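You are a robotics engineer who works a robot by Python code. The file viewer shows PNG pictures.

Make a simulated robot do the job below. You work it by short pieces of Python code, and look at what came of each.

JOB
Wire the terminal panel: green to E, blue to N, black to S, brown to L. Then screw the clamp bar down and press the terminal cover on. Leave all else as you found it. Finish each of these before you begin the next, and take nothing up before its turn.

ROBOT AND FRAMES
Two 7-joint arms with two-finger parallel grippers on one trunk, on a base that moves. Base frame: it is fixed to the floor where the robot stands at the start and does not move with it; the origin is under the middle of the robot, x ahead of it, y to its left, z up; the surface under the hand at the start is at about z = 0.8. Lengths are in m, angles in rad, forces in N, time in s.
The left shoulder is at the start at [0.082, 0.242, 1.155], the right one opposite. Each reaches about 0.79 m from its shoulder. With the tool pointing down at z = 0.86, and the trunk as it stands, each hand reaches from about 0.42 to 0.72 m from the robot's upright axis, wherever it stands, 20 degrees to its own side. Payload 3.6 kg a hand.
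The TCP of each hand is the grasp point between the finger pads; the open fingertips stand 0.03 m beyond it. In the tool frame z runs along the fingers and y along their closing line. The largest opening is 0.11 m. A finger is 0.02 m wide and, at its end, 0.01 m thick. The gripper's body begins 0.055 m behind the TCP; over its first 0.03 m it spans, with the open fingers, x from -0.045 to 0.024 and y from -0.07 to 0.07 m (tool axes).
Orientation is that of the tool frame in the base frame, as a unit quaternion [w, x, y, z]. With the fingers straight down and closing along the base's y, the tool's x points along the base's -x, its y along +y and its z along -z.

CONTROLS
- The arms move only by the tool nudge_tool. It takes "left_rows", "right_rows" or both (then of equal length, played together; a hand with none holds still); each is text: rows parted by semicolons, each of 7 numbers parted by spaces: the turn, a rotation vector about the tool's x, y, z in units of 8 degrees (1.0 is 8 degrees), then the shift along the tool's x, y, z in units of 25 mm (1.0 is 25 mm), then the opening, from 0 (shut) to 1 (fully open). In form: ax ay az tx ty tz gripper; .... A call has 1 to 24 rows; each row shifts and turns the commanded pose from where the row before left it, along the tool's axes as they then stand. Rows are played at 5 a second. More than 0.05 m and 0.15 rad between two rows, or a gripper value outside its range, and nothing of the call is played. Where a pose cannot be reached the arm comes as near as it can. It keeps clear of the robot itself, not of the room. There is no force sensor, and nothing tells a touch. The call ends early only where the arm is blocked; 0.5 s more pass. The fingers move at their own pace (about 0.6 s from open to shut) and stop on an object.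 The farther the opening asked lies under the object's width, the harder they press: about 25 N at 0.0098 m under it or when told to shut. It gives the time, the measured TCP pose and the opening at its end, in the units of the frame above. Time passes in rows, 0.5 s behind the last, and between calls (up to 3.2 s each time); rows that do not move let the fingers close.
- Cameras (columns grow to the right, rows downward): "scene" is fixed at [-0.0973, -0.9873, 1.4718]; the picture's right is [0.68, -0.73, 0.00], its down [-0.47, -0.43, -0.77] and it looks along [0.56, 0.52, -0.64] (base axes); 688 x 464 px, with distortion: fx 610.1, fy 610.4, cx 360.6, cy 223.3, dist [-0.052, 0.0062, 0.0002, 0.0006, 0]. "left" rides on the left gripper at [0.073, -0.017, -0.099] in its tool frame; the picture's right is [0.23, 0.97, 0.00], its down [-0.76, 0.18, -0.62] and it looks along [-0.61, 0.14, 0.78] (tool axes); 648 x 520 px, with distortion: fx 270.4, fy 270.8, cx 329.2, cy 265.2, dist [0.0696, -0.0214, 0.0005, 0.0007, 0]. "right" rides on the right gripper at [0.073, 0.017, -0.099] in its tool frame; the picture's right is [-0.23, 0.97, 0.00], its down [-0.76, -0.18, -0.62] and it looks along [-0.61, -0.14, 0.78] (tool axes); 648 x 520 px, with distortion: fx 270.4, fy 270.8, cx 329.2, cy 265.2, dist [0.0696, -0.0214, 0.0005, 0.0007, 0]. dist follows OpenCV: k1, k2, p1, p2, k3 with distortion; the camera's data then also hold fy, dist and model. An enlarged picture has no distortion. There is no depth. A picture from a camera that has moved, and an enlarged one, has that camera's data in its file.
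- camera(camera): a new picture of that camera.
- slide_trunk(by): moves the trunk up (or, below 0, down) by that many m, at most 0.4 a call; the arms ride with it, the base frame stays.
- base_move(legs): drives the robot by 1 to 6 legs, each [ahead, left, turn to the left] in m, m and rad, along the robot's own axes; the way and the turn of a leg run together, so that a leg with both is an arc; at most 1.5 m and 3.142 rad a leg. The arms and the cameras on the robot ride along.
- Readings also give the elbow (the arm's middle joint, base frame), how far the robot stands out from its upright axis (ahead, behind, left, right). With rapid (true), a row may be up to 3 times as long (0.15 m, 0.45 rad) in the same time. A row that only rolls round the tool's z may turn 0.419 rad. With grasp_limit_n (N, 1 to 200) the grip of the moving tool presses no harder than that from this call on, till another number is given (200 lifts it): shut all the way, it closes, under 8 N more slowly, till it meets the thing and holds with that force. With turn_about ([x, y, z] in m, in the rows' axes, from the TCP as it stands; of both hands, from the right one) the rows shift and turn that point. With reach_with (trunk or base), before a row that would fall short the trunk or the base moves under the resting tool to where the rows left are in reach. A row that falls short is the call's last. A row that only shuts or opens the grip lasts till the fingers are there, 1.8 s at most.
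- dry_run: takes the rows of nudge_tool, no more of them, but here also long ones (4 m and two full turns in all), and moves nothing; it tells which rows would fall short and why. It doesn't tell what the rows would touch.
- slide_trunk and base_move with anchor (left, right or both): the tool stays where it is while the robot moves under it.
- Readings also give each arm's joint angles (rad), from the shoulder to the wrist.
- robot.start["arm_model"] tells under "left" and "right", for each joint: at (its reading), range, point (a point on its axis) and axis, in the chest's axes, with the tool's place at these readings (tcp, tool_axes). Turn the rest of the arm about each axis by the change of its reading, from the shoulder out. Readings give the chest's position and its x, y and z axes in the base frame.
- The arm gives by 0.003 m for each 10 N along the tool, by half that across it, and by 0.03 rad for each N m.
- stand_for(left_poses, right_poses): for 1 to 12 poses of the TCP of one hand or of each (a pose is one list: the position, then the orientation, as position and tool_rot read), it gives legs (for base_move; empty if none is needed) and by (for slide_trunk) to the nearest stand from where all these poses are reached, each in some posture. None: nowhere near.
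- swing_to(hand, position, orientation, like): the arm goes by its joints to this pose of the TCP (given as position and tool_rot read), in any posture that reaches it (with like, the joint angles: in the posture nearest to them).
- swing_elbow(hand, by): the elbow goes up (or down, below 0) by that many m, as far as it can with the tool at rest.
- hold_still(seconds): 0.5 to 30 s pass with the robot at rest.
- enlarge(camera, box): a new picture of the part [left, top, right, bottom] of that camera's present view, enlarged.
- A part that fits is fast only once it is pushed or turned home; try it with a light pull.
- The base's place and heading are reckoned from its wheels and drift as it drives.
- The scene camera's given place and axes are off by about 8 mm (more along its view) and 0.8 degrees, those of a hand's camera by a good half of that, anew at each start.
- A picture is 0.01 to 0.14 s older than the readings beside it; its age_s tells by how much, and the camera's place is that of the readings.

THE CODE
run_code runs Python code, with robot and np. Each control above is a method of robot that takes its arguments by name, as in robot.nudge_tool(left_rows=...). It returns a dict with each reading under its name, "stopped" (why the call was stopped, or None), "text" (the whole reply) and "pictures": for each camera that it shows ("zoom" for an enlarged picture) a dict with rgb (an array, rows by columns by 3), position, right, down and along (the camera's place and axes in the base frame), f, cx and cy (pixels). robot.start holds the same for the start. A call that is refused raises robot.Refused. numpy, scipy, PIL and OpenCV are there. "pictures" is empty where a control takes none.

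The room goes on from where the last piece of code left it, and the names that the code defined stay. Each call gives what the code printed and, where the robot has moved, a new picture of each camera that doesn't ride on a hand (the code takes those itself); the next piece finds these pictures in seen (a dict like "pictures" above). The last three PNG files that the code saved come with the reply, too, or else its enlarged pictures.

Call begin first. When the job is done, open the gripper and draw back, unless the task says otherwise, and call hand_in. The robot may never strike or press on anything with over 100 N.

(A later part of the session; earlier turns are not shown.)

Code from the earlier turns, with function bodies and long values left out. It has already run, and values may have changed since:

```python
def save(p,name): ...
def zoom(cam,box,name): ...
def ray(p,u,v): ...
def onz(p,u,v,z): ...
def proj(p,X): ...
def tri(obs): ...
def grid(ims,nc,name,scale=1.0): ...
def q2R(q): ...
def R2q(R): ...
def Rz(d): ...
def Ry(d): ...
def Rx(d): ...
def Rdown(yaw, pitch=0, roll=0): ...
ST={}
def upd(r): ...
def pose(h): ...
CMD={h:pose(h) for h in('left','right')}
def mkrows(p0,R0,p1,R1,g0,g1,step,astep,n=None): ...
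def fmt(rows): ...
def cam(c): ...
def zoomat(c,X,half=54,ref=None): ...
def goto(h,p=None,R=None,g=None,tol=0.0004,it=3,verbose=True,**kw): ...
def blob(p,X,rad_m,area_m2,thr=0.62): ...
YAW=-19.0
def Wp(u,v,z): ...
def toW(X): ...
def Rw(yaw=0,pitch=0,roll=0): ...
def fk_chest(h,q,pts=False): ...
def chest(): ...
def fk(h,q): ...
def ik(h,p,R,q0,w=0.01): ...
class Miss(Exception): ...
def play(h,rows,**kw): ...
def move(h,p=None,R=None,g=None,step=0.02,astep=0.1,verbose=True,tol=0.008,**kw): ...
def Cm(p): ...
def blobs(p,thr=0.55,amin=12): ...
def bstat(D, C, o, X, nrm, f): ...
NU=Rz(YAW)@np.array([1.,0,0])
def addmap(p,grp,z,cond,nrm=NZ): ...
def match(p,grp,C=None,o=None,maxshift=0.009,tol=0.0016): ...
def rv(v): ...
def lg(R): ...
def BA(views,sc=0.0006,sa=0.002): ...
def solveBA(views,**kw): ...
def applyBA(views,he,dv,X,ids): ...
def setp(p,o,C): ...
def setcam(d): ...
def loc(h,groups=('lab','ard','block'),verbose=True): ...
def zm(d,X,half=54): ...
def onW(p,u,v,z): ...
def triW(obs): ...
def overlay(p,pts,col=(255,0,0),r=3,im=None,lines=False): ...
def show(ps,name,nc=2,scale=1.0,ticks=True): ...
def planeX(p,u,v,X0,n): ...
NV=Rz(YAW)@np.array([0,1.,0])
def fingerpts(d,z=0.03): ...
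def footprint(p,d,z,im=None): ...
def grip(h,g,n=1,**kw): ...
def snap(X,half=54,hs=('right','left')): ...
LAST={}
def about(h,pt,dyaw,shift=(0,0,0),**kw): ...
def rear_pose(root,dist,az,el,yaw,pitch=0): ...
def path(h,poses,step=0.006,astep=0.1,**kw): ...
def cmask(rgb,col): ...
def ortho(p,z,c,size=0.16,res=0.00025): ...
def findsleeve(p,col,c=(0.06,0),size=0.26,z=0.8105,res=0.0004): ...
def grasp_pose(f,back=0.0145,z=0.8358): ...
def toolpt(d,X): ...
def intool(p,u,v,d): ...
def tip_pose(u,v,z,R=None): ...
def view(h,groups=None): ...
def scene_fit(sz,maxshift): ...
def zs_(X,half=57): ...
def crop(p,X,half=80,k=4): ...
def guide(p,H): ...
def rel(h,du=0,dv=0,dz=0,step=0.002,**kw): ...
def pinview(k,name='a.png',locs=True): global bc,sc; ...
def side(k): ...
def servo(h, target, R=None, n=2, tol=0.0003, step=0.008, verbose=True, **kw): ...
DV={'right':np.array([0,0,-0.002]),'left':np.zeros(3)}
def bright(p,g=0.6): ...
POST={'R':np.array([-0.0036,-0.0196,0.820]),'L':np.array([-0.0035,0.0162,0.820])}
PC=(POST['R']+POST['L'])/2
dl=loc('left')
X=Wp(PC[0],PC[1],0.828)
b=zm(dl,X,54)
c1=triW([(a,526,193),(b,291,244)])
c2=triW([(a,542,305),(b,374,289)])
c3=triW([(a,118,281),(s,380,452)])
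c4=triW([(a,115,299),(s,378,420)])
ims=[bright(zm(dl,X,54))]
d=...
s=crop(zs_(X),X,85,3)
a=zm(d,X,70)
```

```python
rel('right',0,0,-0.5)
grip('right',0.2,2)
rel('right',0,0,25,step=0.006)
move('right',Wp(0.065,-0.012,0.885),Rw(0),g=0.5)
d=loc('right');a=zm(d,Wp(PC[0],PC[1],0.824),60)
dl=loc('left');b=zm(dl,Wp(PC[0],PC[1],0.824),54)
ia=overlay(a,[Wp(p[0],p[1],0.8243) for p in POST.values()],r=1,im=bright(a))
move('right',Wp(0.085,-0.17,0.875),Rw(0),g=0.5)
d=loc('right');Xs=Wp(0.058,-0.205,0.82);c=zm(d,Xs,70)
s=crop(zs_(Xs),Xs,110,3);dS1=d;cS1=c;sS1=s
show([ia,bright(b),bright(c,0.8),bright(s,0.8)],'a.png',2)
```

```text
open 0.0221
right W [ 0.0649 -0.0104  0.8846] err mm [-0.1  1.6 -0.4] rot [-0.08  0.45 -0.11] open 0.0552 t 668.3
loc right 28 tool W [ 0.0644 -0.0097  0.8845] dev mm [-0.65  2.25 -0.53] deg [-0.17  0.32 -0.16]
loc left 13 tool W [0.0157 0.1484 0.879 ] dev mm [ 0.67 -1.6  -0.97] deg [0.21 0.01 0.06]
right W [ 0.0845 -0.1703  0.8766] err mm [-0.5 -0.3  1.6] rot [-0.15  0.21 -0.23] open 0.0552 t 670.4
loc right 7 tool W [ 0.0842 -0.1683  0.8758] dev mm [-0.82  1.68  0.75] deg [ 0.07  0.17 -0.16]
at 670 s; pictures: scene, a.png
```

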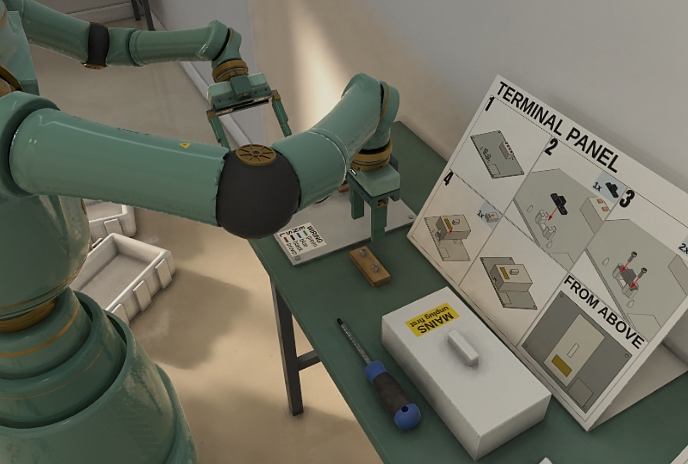

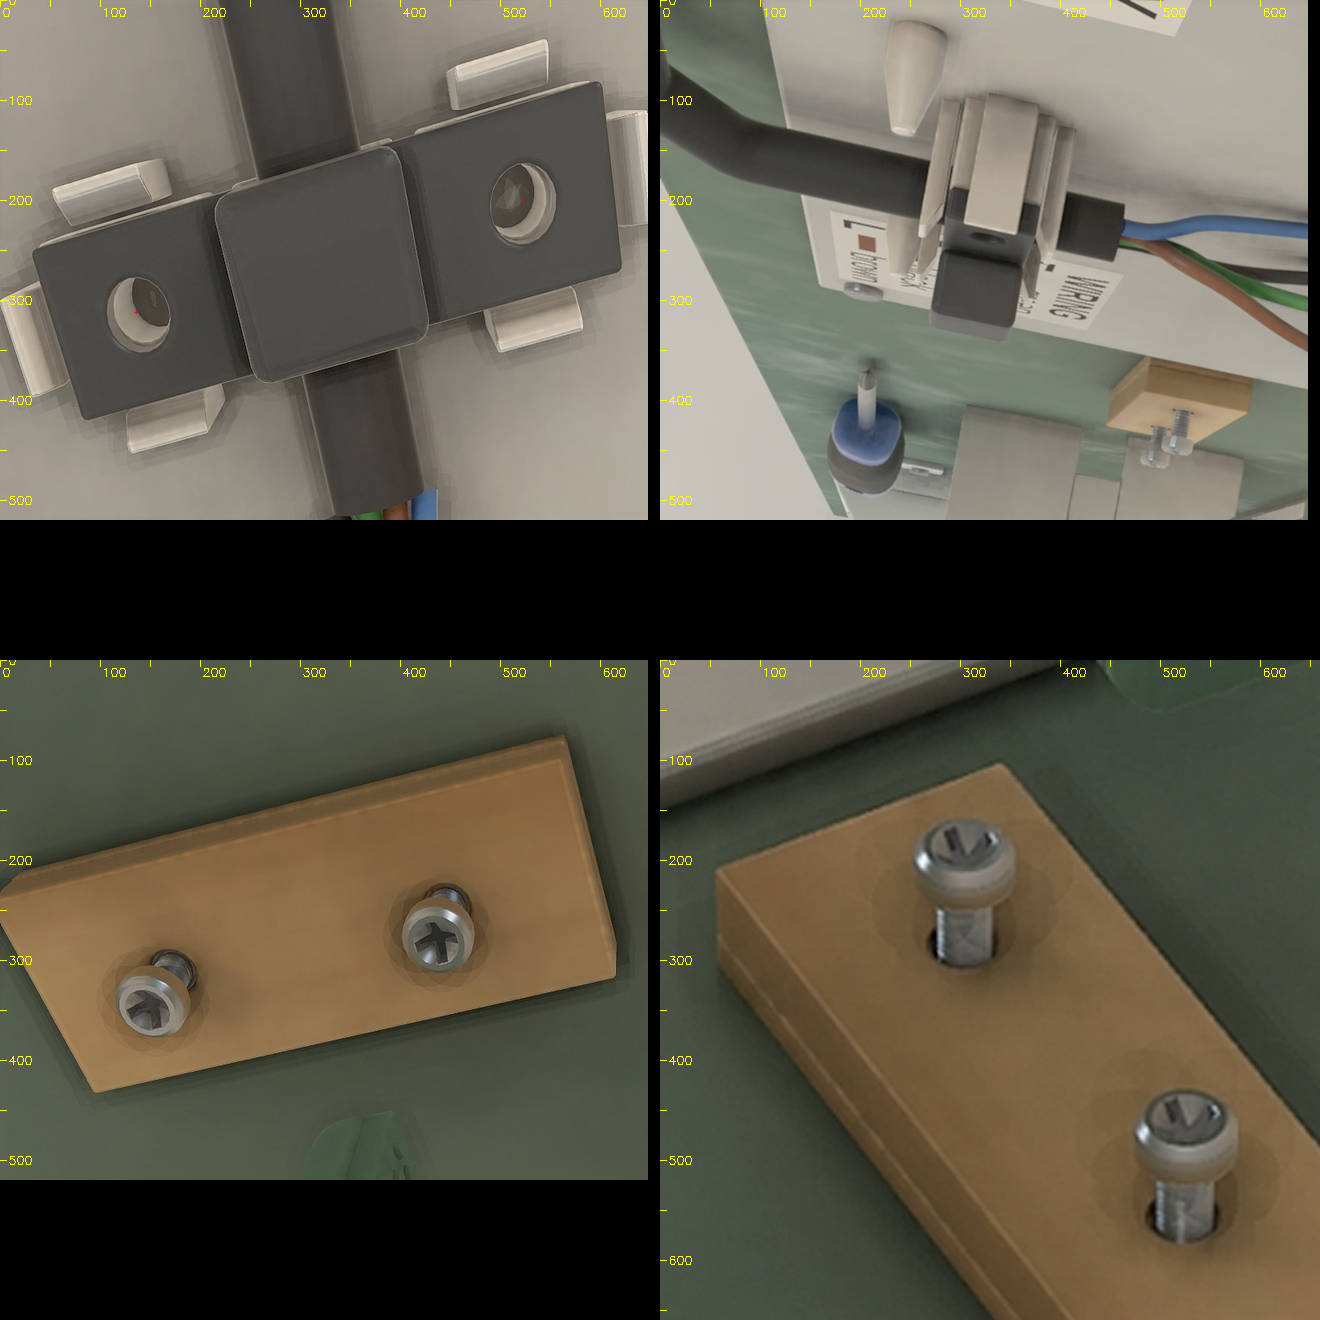

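```python
S1=triW([(c,437,280),(s,305,185)]);S1b=triW([(c,448,244),(s,304,286)]);S2=triW([(c,149,352),(s,525,457)]);S2b=triW([(c,174,311),(s,523,560)])
print(S1,S1b,S2,S2b,sep='\n')
print('head dia',np.linalg.norm(onz(s,255,205,0.82)-onz(s,356,205,0.82)),'shank',np.linalg.norm(onz(s,276,270,0.814)-onz(s,333,270,0.814)))
print('wood',onW(c,558,98,S1b[0][2]),onW(c,615,317,S1b[0][2]),onW(c,95,432,S1b[0][2]))
Rg=Rw(90)
rows=mkrows(*CMD['right'],Wp(0.06,-0.19,0.87),Rg,1,1,0.03,0.1)+mkrows(Wp(0.06,-0.19,0.87),Rg,Wp(0.06,-0.19,0.848),Rg,1,1,0.03,0.1)
print(robot.dry_run(right_rows=fmt(rows))['text'])
```

```text
(array([ 0.0633, -0.1906,  0.8234]), array([0.26, 0.26]))
(array([ 0.0632, -0.1905,  0.8112]), array([0.2, 0.2]))
(array([ 0.0633, -0.2303,  0.8235]), array([0.11, 0.11]))
(array([ 0.0631, -0.2303,  0.8112]), array([0.01, 0.01]))
head dia 0.008979658271054148 shank 0.005079747741785914
wood [ 0.0485 -0.1713  0.8112] [ 0.0783 -0.1712  0.8112] [ 0.0777 -0.25    0.8112]
every row is in reach
at 670 s; pictures: scene
```

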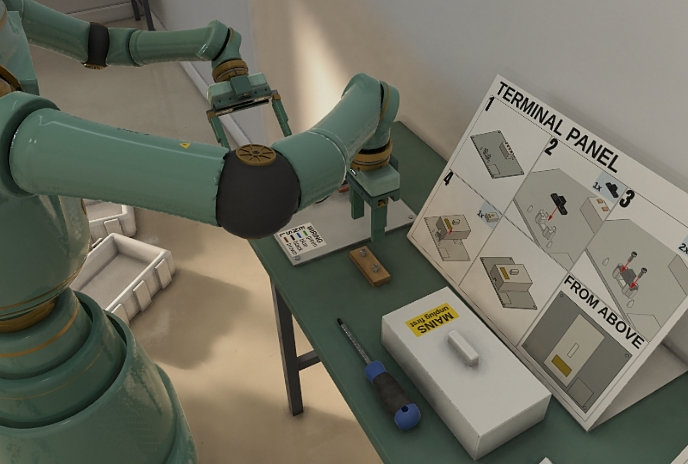

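```python
SC1=np.array([0.0633,-0.1906,0.8234]);SC2=np.array([0.0633,-0.2303,0.8235])
DV['right']=d['dev'].copy()
move('right',Wp(0.055,-0.18,0.89),Rw(90),g=0.18)
d=servo('right',Wp(SC1[0],SC1[1]+0.004,0.861),Rw(90))
a=zm(d,Wp(*SC1),54);s=crop(zs_(Wp(*SC1)),Wp(*SC1),85,3)
show([overlay(a,[Wp(*SC1)],r=2,im=footprint(a,d,0.8234,bright(a,0.8))),bright(s,0.8),d['raw']],'a.png',3)
```

```text
right W [ 0.0542 -0.1805  0.8896] err mm [-0.8 -0.5 -0.4] rot [-0.12  0.23 -0.38] open 0.0201 t 673.9
servo right 8 [ 0.0634 -0.1865  0.8611] err [0.05 0.08 0.06] dev [-1.9  2.6 -0.4] deg [ 0.05  0.22 -0.37]
at 676 s; pictures: scene, a.png
```

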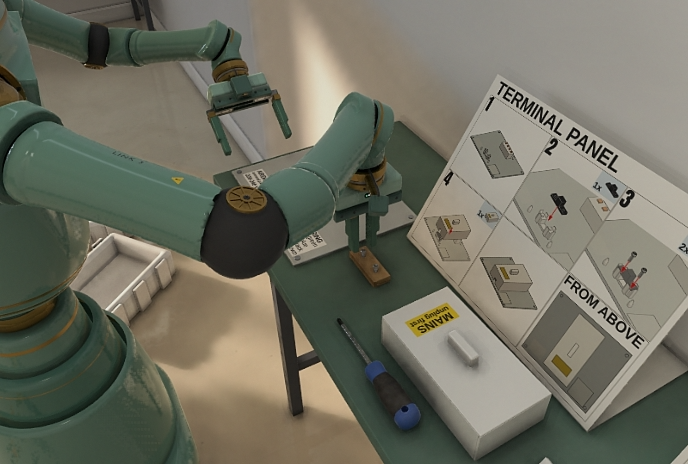

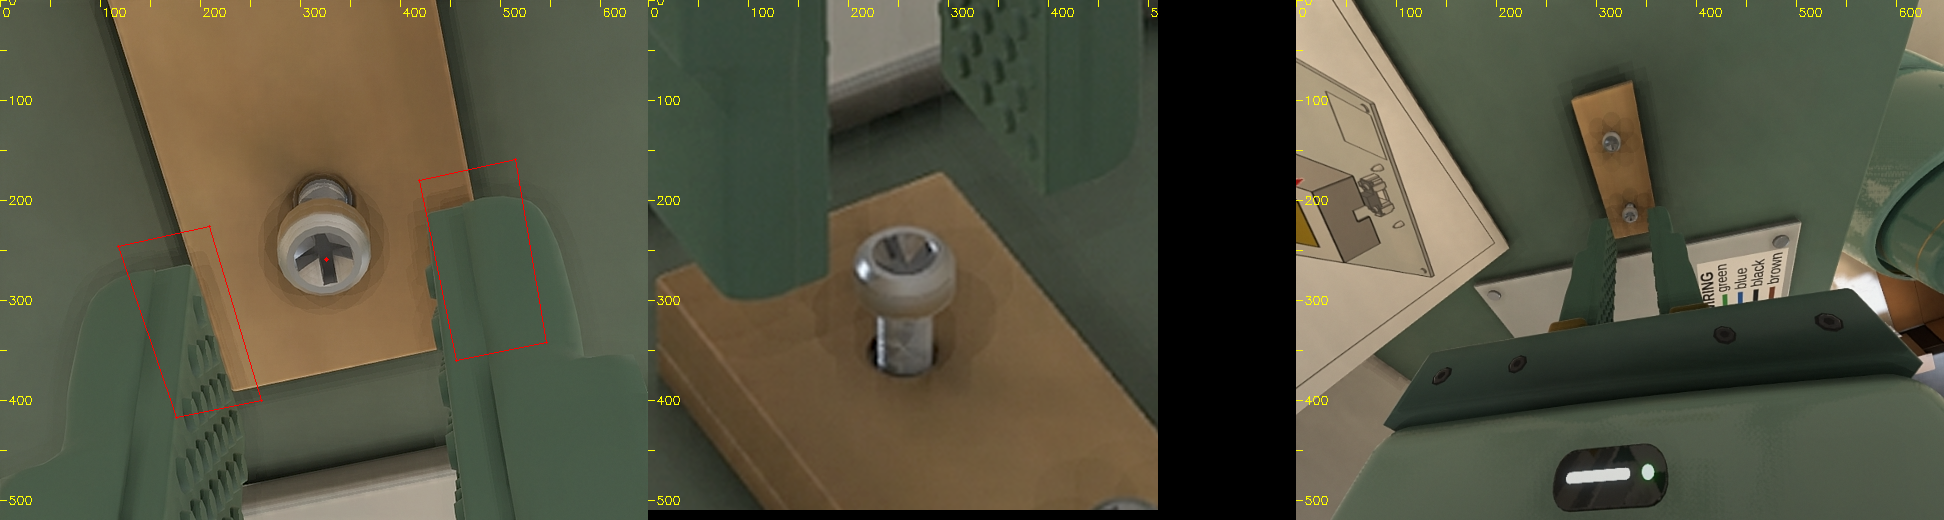

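```python
d=servo('right',Wp(SC1[0]-0.0004,SC1[1]+0.004,0.8482),step=0.004,g=0.14)
grip('right',0.0,3)
d=loc('right');SCT=toolpt(d,Wp(*SC1));print(SCT)
a=zm(d,Wp(*SC1),54)
rel('right',0,0,14,step=0.002)
rel('right',0,0,20,step=0.005)
d=loc('right');p,R=d['tool'];X=p+R@(SCT+[0,0,0.008]);b=zm(d,X,54);s=crop(zs_(X),X,85,3)
show([bright(a,0.8),bright(b,0.8),bright(s,0.8)],'a.png',3)
```

```text
servo right 8 [ 0.0622 -0.1869  0.8482] err [-0.73 -0.29  0.02] dev [-2.5  3.1  0.2] deg [ 0.08  0.15 -0.04]
open 0.008
loc right 8 tool W [ 0.062  -0.1864  0.8481] dev mm [-2.62  3.51  0.08] deg [-0.02 -0.14  0.04]
[ 0.0042 -0.0012  0.0247]
loc right 19 tool W [ 0.0622 -0.1866  0.8818] dev mm [-2.43  3.39 -0.27] deg [-0.16 -0.15  0.05]
at 682 s; pictures: scene, a.png
```

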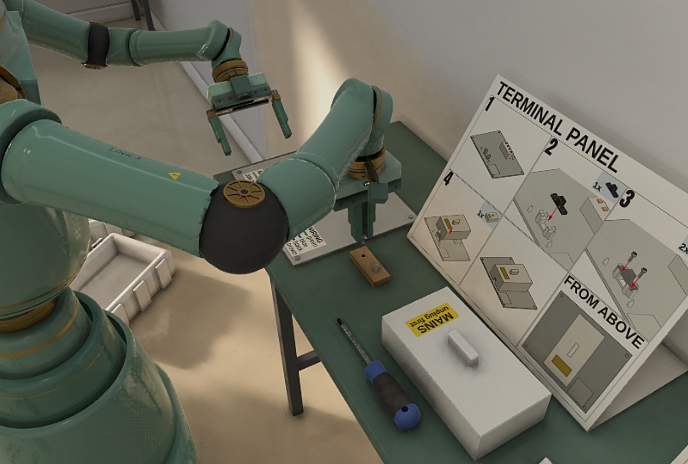

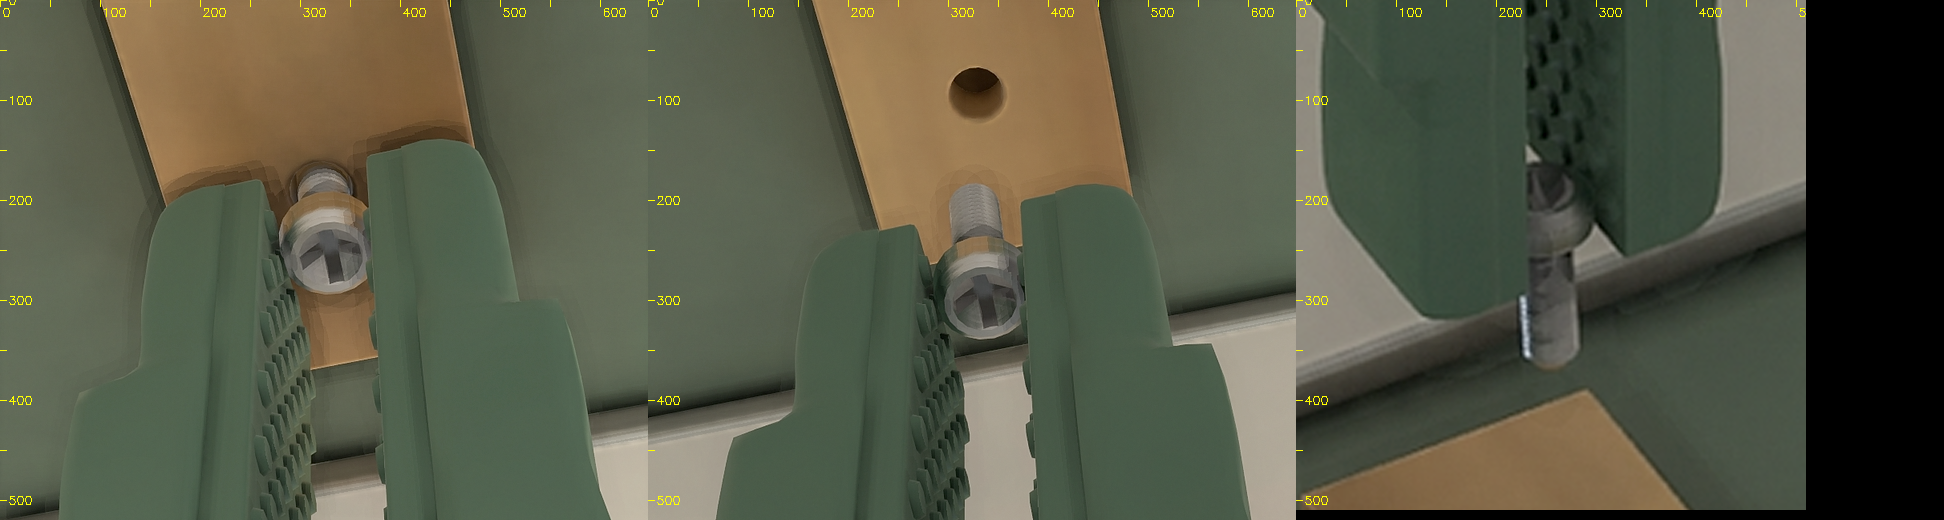

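```python
t1=triW([(b,326,203),(s,255,352)]);t2=triW([(b,335,303),(s,250,183)]);print(t1,t2)
STIP=toolpt(d,Wp(*t1[0]));print(STIP,toolpt(d,Wp(*t2[0])))
move('right',Wp(0.03,-0.1,0.91),Rw(90))
move('left',Wp(0.015,0.17,0.885),Rw(-90,52))
move('right',Wp(POST['L'][0],POST['L'][1],0.85)-Rw(90)@STIP,Rw(90))
print(ST['right_elbow'])
r=upd(robot.swing_elbow(hand='right',by=0.08));print(r['stopped'],ST['right_elbow'],ST['right_joint angles'])
d=loc('right');DV['right']=d['dev'].copy()
d=servo('right',Wp(POST['L'][0],POST['L'][1],0.829)-Rw(90)@STIP,Rw(90),step=0.005)
def holeview(k,name='a.png'):
    global a,b,s
    X=Wp(POST[k][0],POST[k][1],0.829);d=loc('right');dl=loc('left',verbose=False);LAST['right']=d;LAST['left']=dl
    a=crop(zm(d,X,54),X,150,2);b=crop(zm(dl,X,54),X,100,3);s=crop(zs_(X),X,75,4)
    ax=[Wp(POST[k][0],POST[k][1],0.8243+0.002*i) for i in range(14)]
    show([overlay(p,ax,r=2,im=bright(p,0.7)) for p in(a,b,s)],name,3)
holeview('L')
```

```text
(array([ 0.0636, -0.1908,  0.8377]), array([0.01, 0.01])) (array([ 0.0628, -0.1914,  0.8581]), array([0.1, 0.1]))
[ 0.0041 -0.0012  0.0441] [ 0.0048 -0.0005  0.0237]
right W [ 0.0297 -0.0994  0.9107] err mm [-0.3  0.6  0.7] rot [-0.15  0.39 -0.06] open 0.008 t 683.3
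left W [0.0145 0.1685 0.884 ] err mm [-0.5 -1.5 -1. ] rot [ 0.03 -0.14 -0.05] open 0.1098 t 684.0
right W [-0.0061  0.0207  0.8937] err mm [-1.4  0.4 -0.4] rot [ 0.07  0.09 -0.12] open 0.008 t 685.9
[0.2538, -0.5141, 1.0953]
None [0.2721, -0.508, 1.1747] [1.833, 0.405, -1.916, 1.798, 2.012, -1.482, 0.236]
loc right 4 tool W [-0.0059  0.022   0.8935] dev mm [-1.14  1.66 -0.64] deg [0.24 0.14 0.05]
servo right 4 [-0.0048  0.0199  0.8734] err [-0.08 -0.44  0.26] dev [-2.2  2.  -0.4] deg [0.32 0.12 0.08]
loc right 4 tool W [-0.0048  0.0199  0.8734] dev mm [-2.24  1.96 -0.39] deg [0.32 0.12 0.08]
at 689 s; pictures: scene, a.png
```

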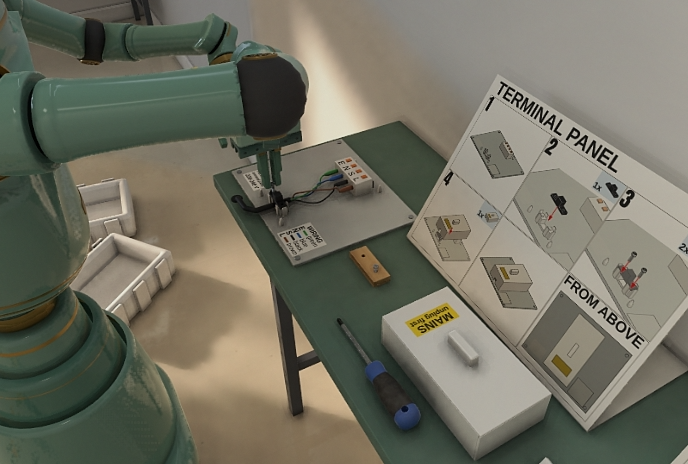

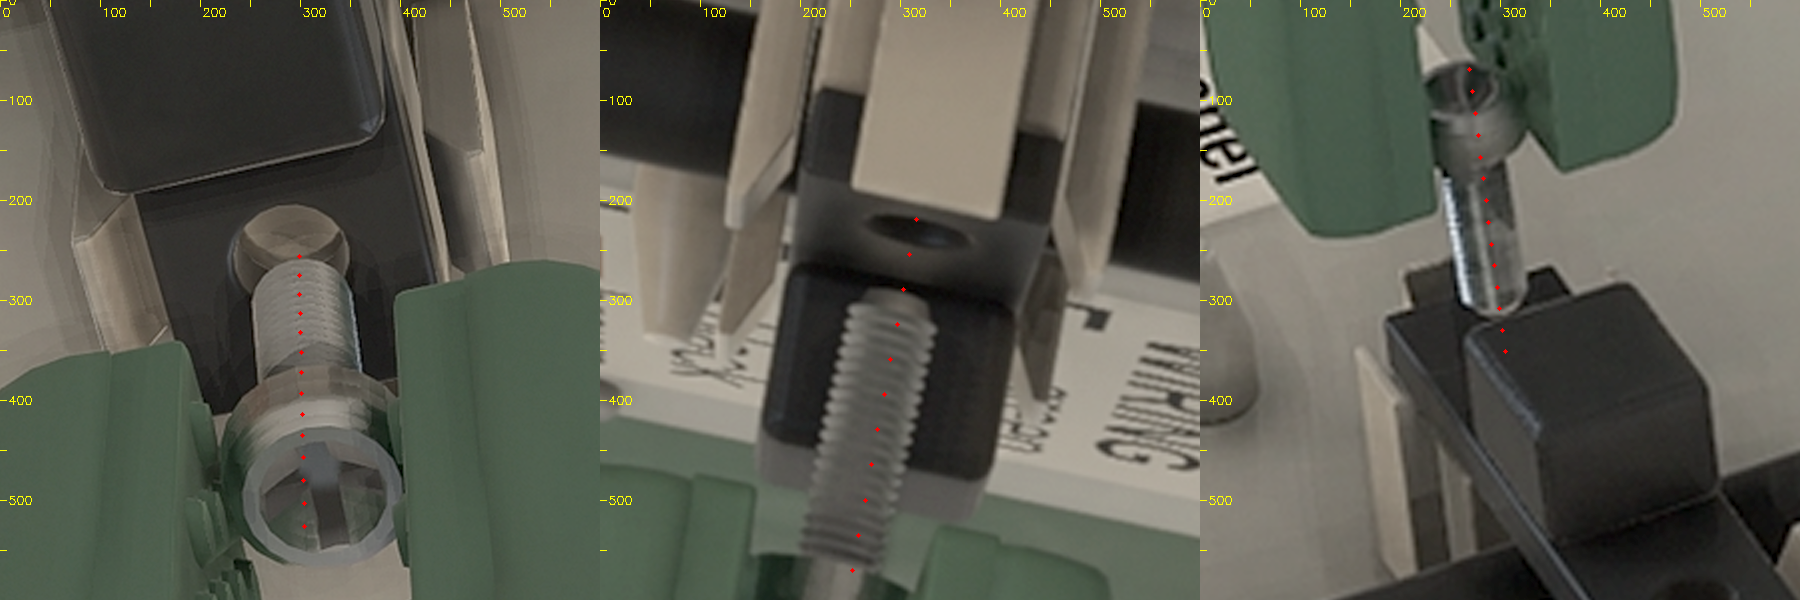

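```python
p,R=CMD['right'];tipw=p+R@STIP
Q=rv(NV*np.radians(1.7));Rn_=Q@R
print('axis in W',(Rn_@np.array([0,-0.0006,0.0204]))@Rz(YAW))
move('right',tipw+NU*0.0005-Rn_@STIP,Rn_,step=0.002,verbose=False)
X=Wp(POST['L'][0],POST['L'][1],0.829);ims=[]
for dz in(-3,-3,-2,-2,-2):
    rel('right',0,0,dz,step=0.001);d=loc('right');p,R=d['tool'];print(toW(p+R@STIP))
    dl=loc('left',verbose=False);ims.append(bright(crop(zm(dl,X,54),X,100,2),0.7))
    if d['dev'][2]>0.0012: break
show(ims,'b.png',5)
holeview('L')
```

```text
axis in W [-0.      0.     -0.0204]
loc right 4 tool W [-0.0025  0.0194  0.8704] dev mm [-1.73  1.51 -0.32] deg [0.24 0.09 0.05]
[-0.0026  0.0155  0.8263]
loc right 4 tool W [-0.0028  0.0194  0.8673] dev mm [-2.01  1.46 -0.44] deg [0.22 0.11 0.07]
[-0.0029  0.0154  0.8232]
loc right 4 tool W [-0.0028  0.0196  0.8662] dev mm [-2.05  1.73  0.46] deg [ 0.26 -0.01  0.08]
[-0.0029  0.0157  0.8221]
loc right 4 tool W [-0.0023  0.0191  0.8641] dev mm [-1.51  1.19  0.33] deg [ 0.21 -0.01  0.06]
[-0.0023  0.0152  0.82  ]
loc right 4 tool W [-0.0024  0.0194  0.8618] dev mm [-1.62  1.52  0.06] deg [0.22 0.02 0.1 ]
[-0.0025  0.0155  0.8177]
loc right 4 tool W [-0.0024  0.0194  0.8618] dev mm [-1.62  1.52  0.07] deg [0.22 0.02 0.1 ]
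at 694 s; pictures: scene, b.png, a.png
```

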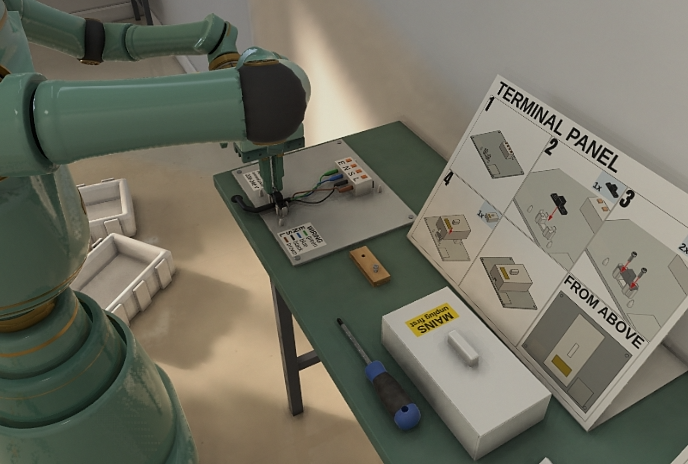

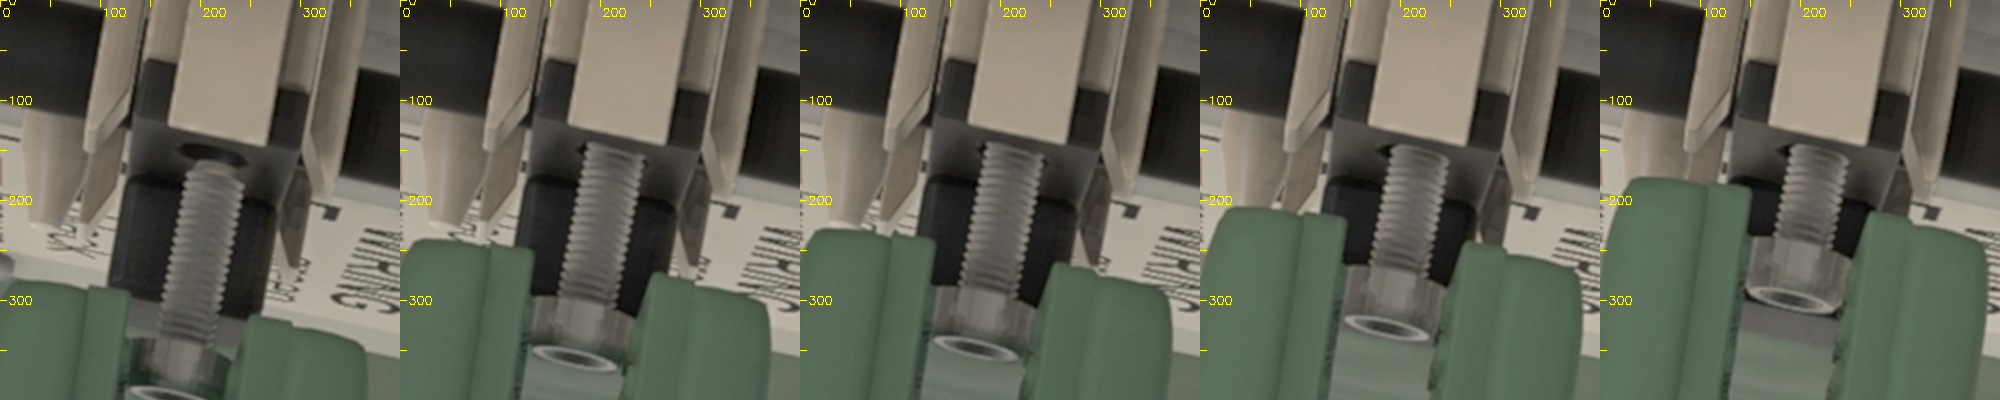

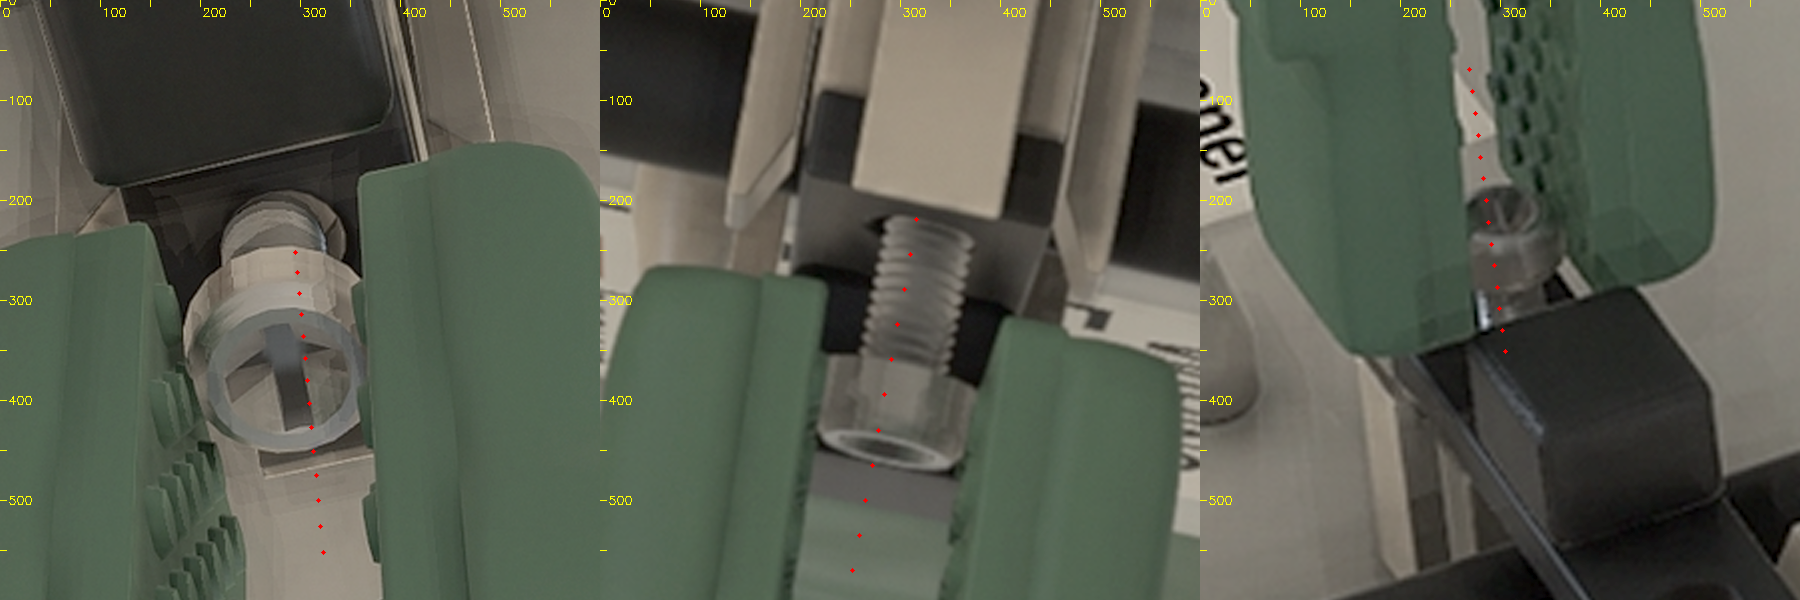

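```python
rel('right',-0.8,0.5,0,step=0.001)
ims=[]
for dz in(0,-1,-1,-1,-1):
    rel('right',0,0,dz,step=0.001);d=loc('right');p,R=d['tool'];print(toW(p+R@STIP))
    dl=loc('left',verbose=False);ims.append(bright(crop(zm(dl,X,54),X,100,2),0.7))
    if d['dev'][2]>0.0016: break
show(ims,'b.png',5)
holeview('L')
```

```text
loc right 4 tool W [-0.0028  0.02    0.8622] dev mm [-1.24  1.6   0.47] deg [ 0.25 -0.04  0.08]
[-0.0028  0.0161  0.8181]
loc right 4 tool W [-0.0033  0.0204  0.8607] dev mm [-1.72  1.99 -0.04] deg [0.26 0.04 0.12]
[-0.0034  0.0165  0.8166]
loc right 4 tool W [-0.0034  0.0197  0.8593] dev mm [-1.87  1.24 -0.47] deg [0.21 0.09 0.04]
[-0.0036  0.0157  0.8152]
loc right 4 tool W [-0.0029  0.0197  0.8587] dev mm [-1.32  1.33 -0.09] deg [0.23 0.03 0.05]
[-0.003   0.0158  0.8145]
loc right 4 tool W [-0.0032  0.0197  0.8582] dev mm [-1.62  1.28  0.47] deg [ 0.24 -0.04  0.06]
[-0.0032  0.0158  0.8141]
loc right 4 tool W [-0.0032  0.0197  0.8582] dev mm [-1.63  1.28  0.48] deg [ 0.24 -0.04  0.06]
at 696 s; pictures: scene, b.png, a.png
```

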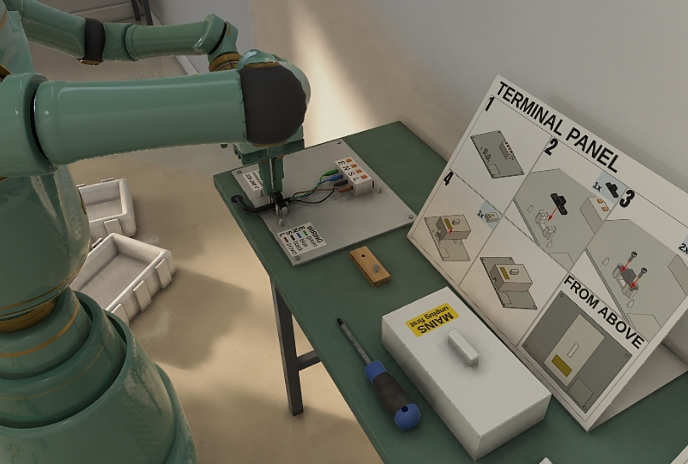

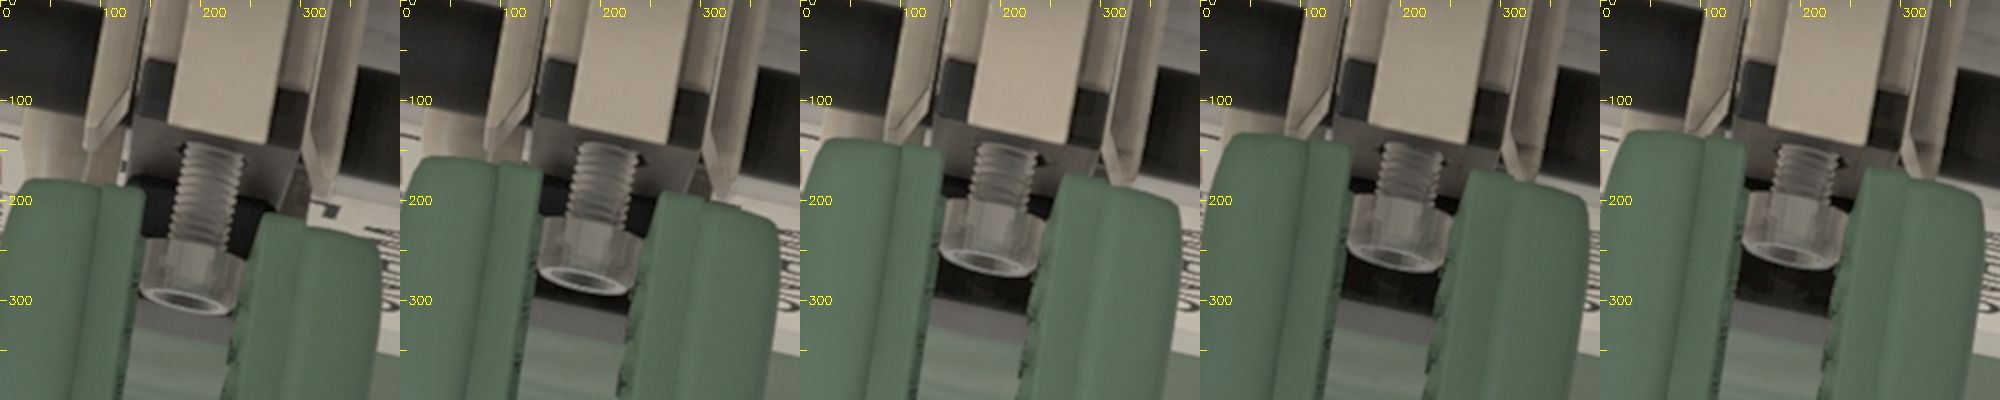

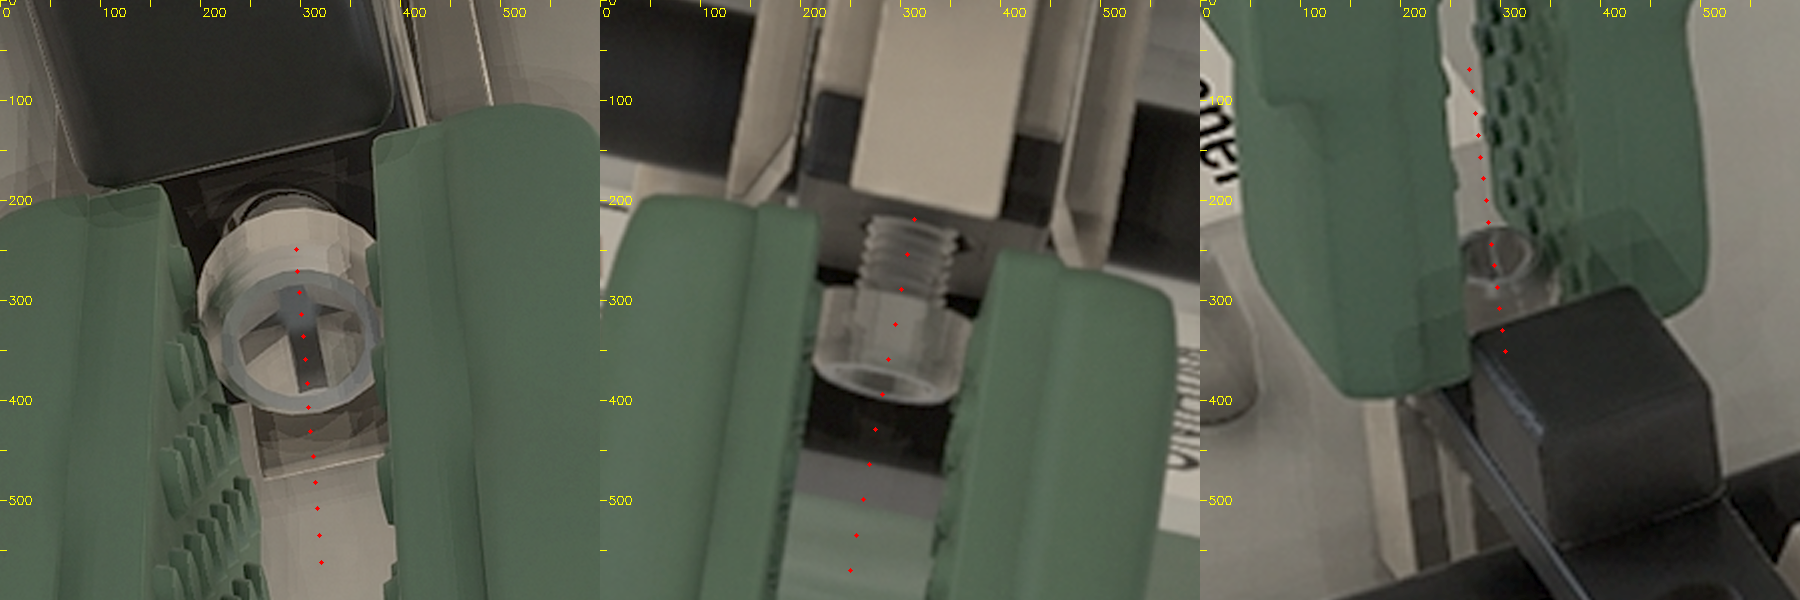

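```python
grip('right',0.13,2)
rel('right',0,0,15,step=0.004)
holeview('L')
```

```text
open 0.0143
loc right 10 tool W [-0.0038  0.0201  0.8729] dev mm [-2.21  1.66  0.1 ] deg [0.2  0.01 0.  ]
at 698 s; pictures: scene, a.png
```

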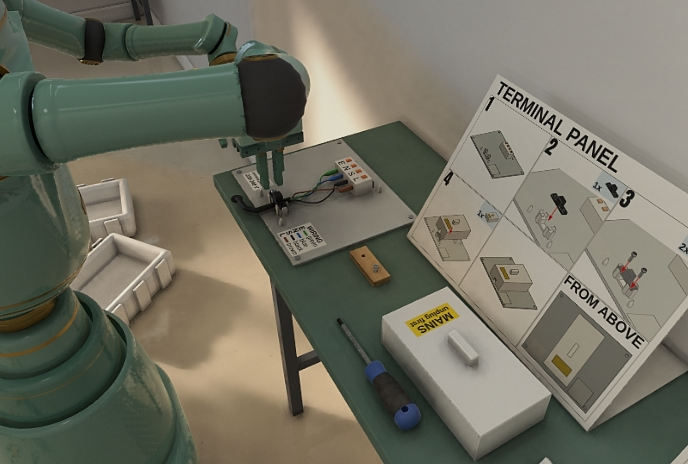

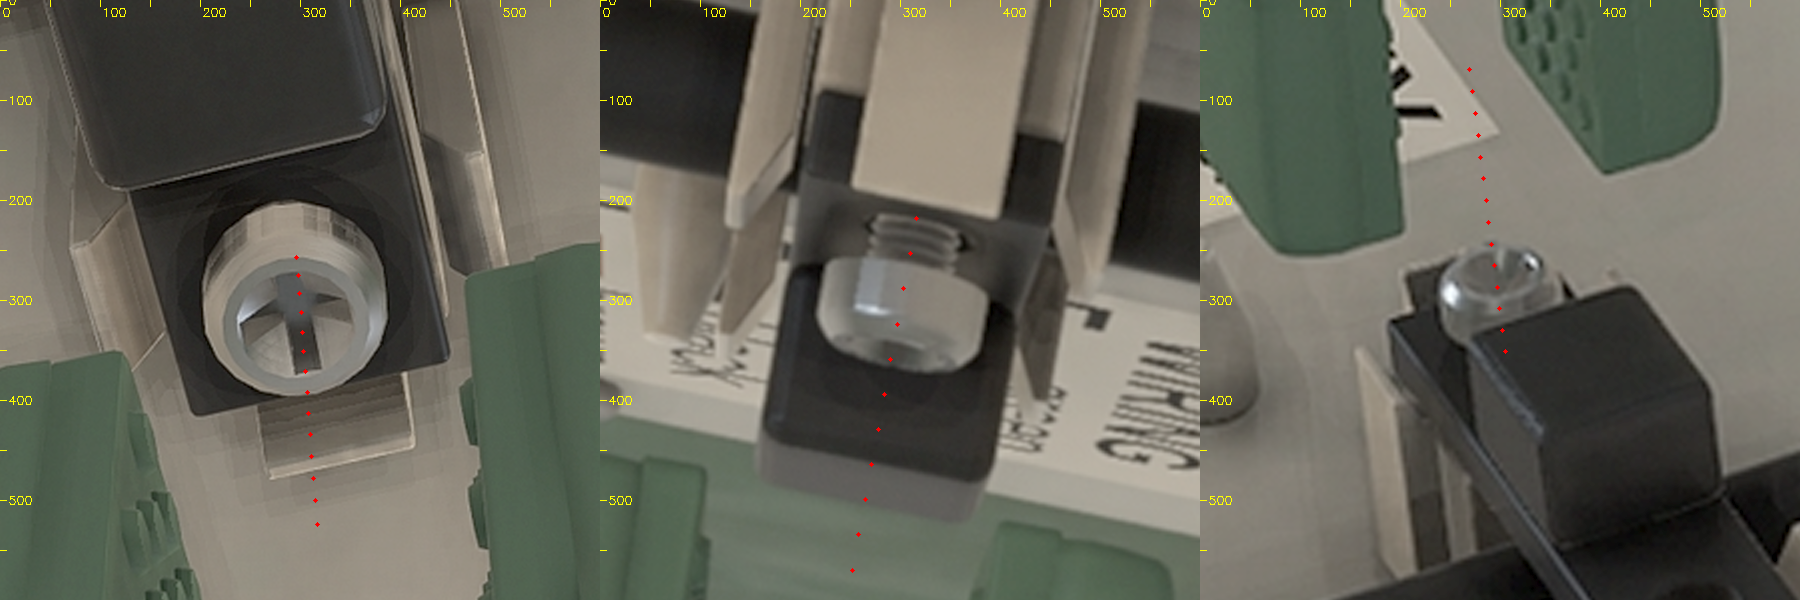

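```python
print('head',triW([(a,299,326),(s,297,275)]))
rel('right',0,0,30,step=0.01)
move('right',Wp(0.055,-0.225,0.89),Rw(90),g=0.18)
d=servo('right',Wp(SC2[0],SC2[1]-0.004,0.861),Rw(90))
a=zm(d,Wp(*SC2),54);s=crop(zs_(Wp(*SC2)),Wp(*SC2),85,3)
show([overlay(a,[Wp(*SC2)],r=2,im=footprint(a,d,0.8234,bright(a,0.8))),overlay(s,[Wp(*SC2)],r=2,im=bright(s,0.8)),d['raw']],'a.png',3)
```

```text
head (array([-0.0033,  0.0164,  0.8312]), array([0.03, 0.03]))
right W [ 0.0529 -0.2247  0.8895] err mm [-2.1  0.3 -0.5] rot [ 0.23  0.12 -0.12] open 0.0201 t 702.2
servo right 0 [ 0.0633 -0.2343  0.861 ] err [0. 0. 0.] dev [0. 0. 0.] deg [0. 0. 0.]
at 704 s; pictures: scene, a.png
```

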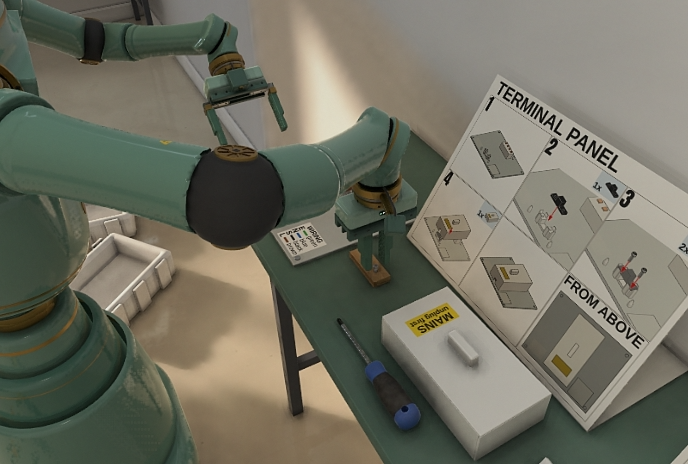

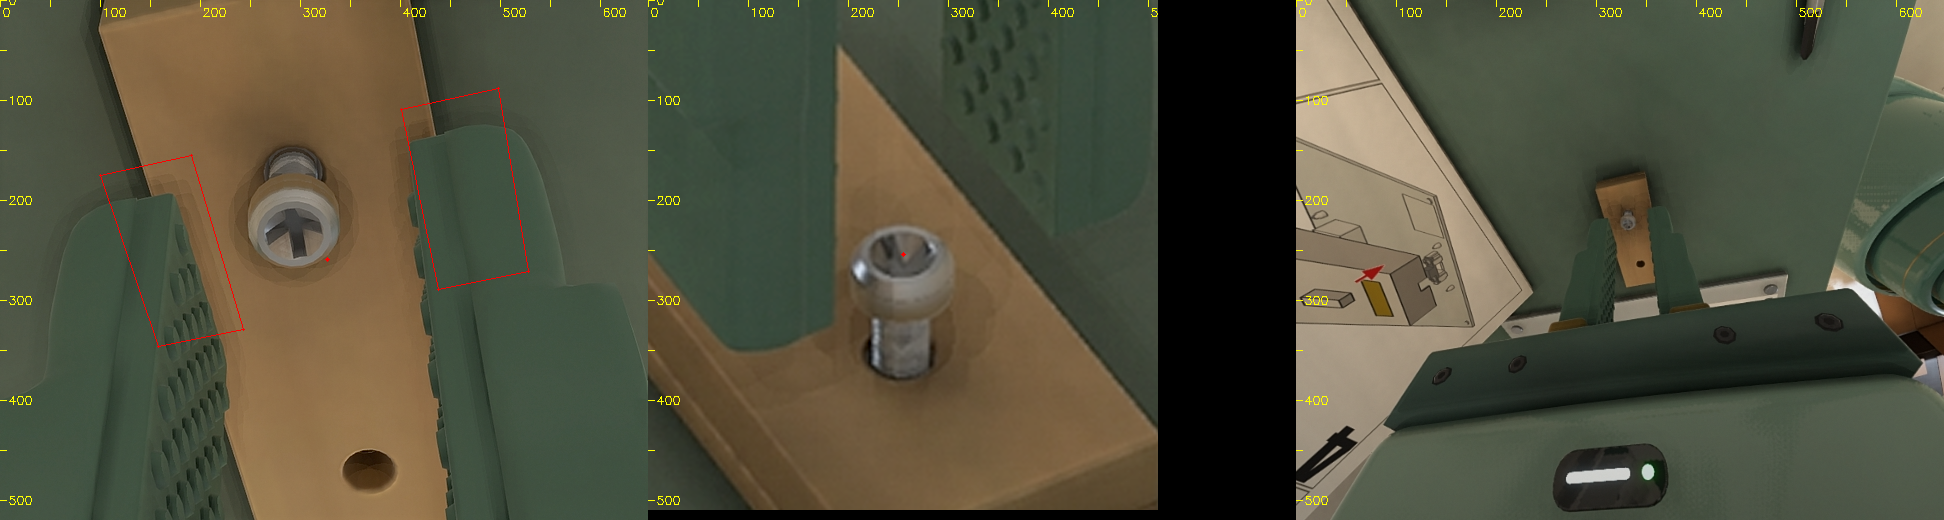

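```python
Sx=onW(a,294,235,0.8234);print(Sx)
move('right',Wp(Sx[0]-0.0005,Sx[1]-0.004,0.861),step=0.004,g=0.14)
move('right',Wp(Sx[0]-0.0005,Sx[1]-0.004,0.8482),step=0.004)
d=loc('right');a=zm(d,Wp(*Sx),54);a=footprint(a,d,0.8234,bright(a,0.8))
grip('right',0.0,3)
rel('right',0,0,14,step=0.002)
rel('right',0,0,20,step=0.005)
move('right',Wp(0.05,-0.17,0.90),Rw(90))
d=loc('right');p,R=d['tool'];X=p+R@np.array([-0.004,0,0.033]);b=zm(d,X,54);s=crop(zs_(X),X,85,3)
show([a,bright(b,0.8),bright(s,0.8)],'a.png',3)
```

```text
[ 0.0659 -0.2337  0.8234]
right W [ 0.0625 -0.2369  0.8616] err mm [-2.8  0.7  0.6] rot [ 0.03 -0.16  0.04] open 0.0152 t 704.9
right W [ 0.0629 -0.2387  0.8485] err mm [-2.4 -1.   0.3] rot [ 0.03 -0.16  0.04] open 0.0152 t 706.2
loc right 0 tool W [ 0.0654 -0.2377  0.8482] dev mm [0. 0. 0.] deg [0. 0. 0.]
open 0.0082
right W [ 0.0493 -0.1702  0.9   ] err mm [-0.7 -0.2  0. ] rot [ 0.03 -0.16  0.04] open 0.0082 t 711.4
loc right 16 tool W [ 0.0474 -0.1676  0.8995] dev mm [-2.6   2.4  -0.52] deg [-0.05 -0.05  0.01]
at 711 s; pictures: scene, a.png
```

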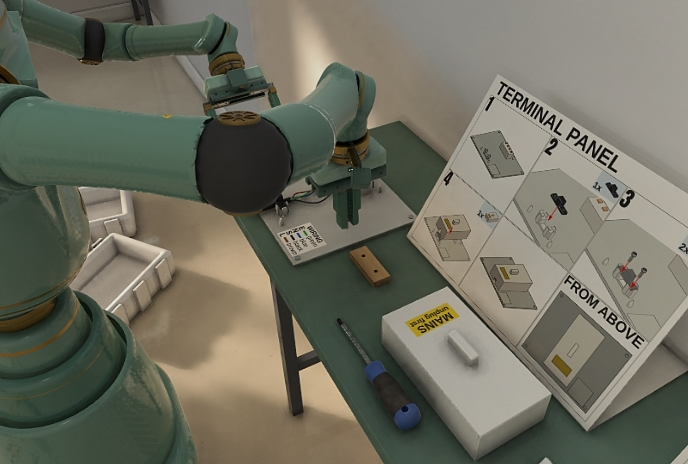

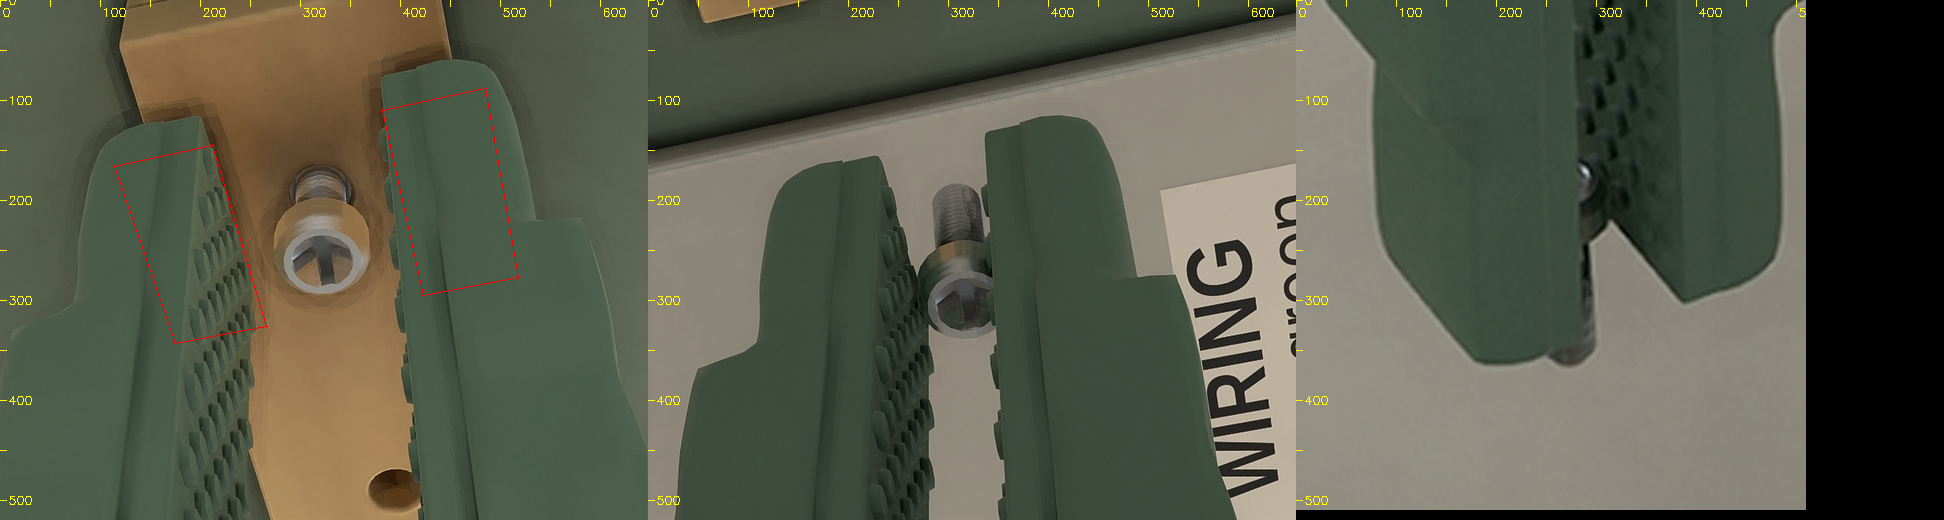

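```python
t1=triW([(b,308,204),(s,274,348)]);print(t1)
STIP=toolpt(d,Wp(*t1[0]));print(STIP)
o,dd=ray(b,317,304);p,R=d['tool'];o=R.T@(o-p);dd=R.T@dd;print('head',o+dd*(STIP[2]-0.020-o[2])/dd[2])
DV['right']=d['dev'].copy()
move('right',Wp(POST['R'][0],POST['R'][1],0.85)-Rw(90)@STIP,Rw(90))
move('left',Wp(0.02,0.13,0.905),Rw(-90,42))
d=servo('right',Wp(POST['R'][0],POST['R'][1],0.828)-Rw(90)@STIP,Rw(90),step=0.005)
holeview('R')
```

```text
(array([ 0.0486, -0.164 ,  0.8559]), array([0.04, 0.04]))
[-0.0036 -0.0012  0.0435]
head [-0.0028 -0.0005  0.0235]
right W [-0.0059 -0.0216  0.893 ] err mm [-1.1  1.6 -0.5] rot [ 0.03 -0.16 -0.06] open 0.0082 t 713.5
left W [0.0207 0.127  0.9042] err mm [ 0.7 -3.  -0.8] rot [-0.21 -0.37  0.2 ] open 0.1098 t 714.6
servo right 21 [-0.0052 -0.0224  0.8711] err [-0.37  0.83 -0.44] dev [-1.9  3.2  0.1] deg [-0.01 -0.21 -0.04]
loc right 21 tool W [-0.0052 -0.0224  0.8711] dev mm [-1.85  3.17  0.1 ] deg [-0.01 -0.21 -0.04]
at 717 s; pictures: scene, a.png
```

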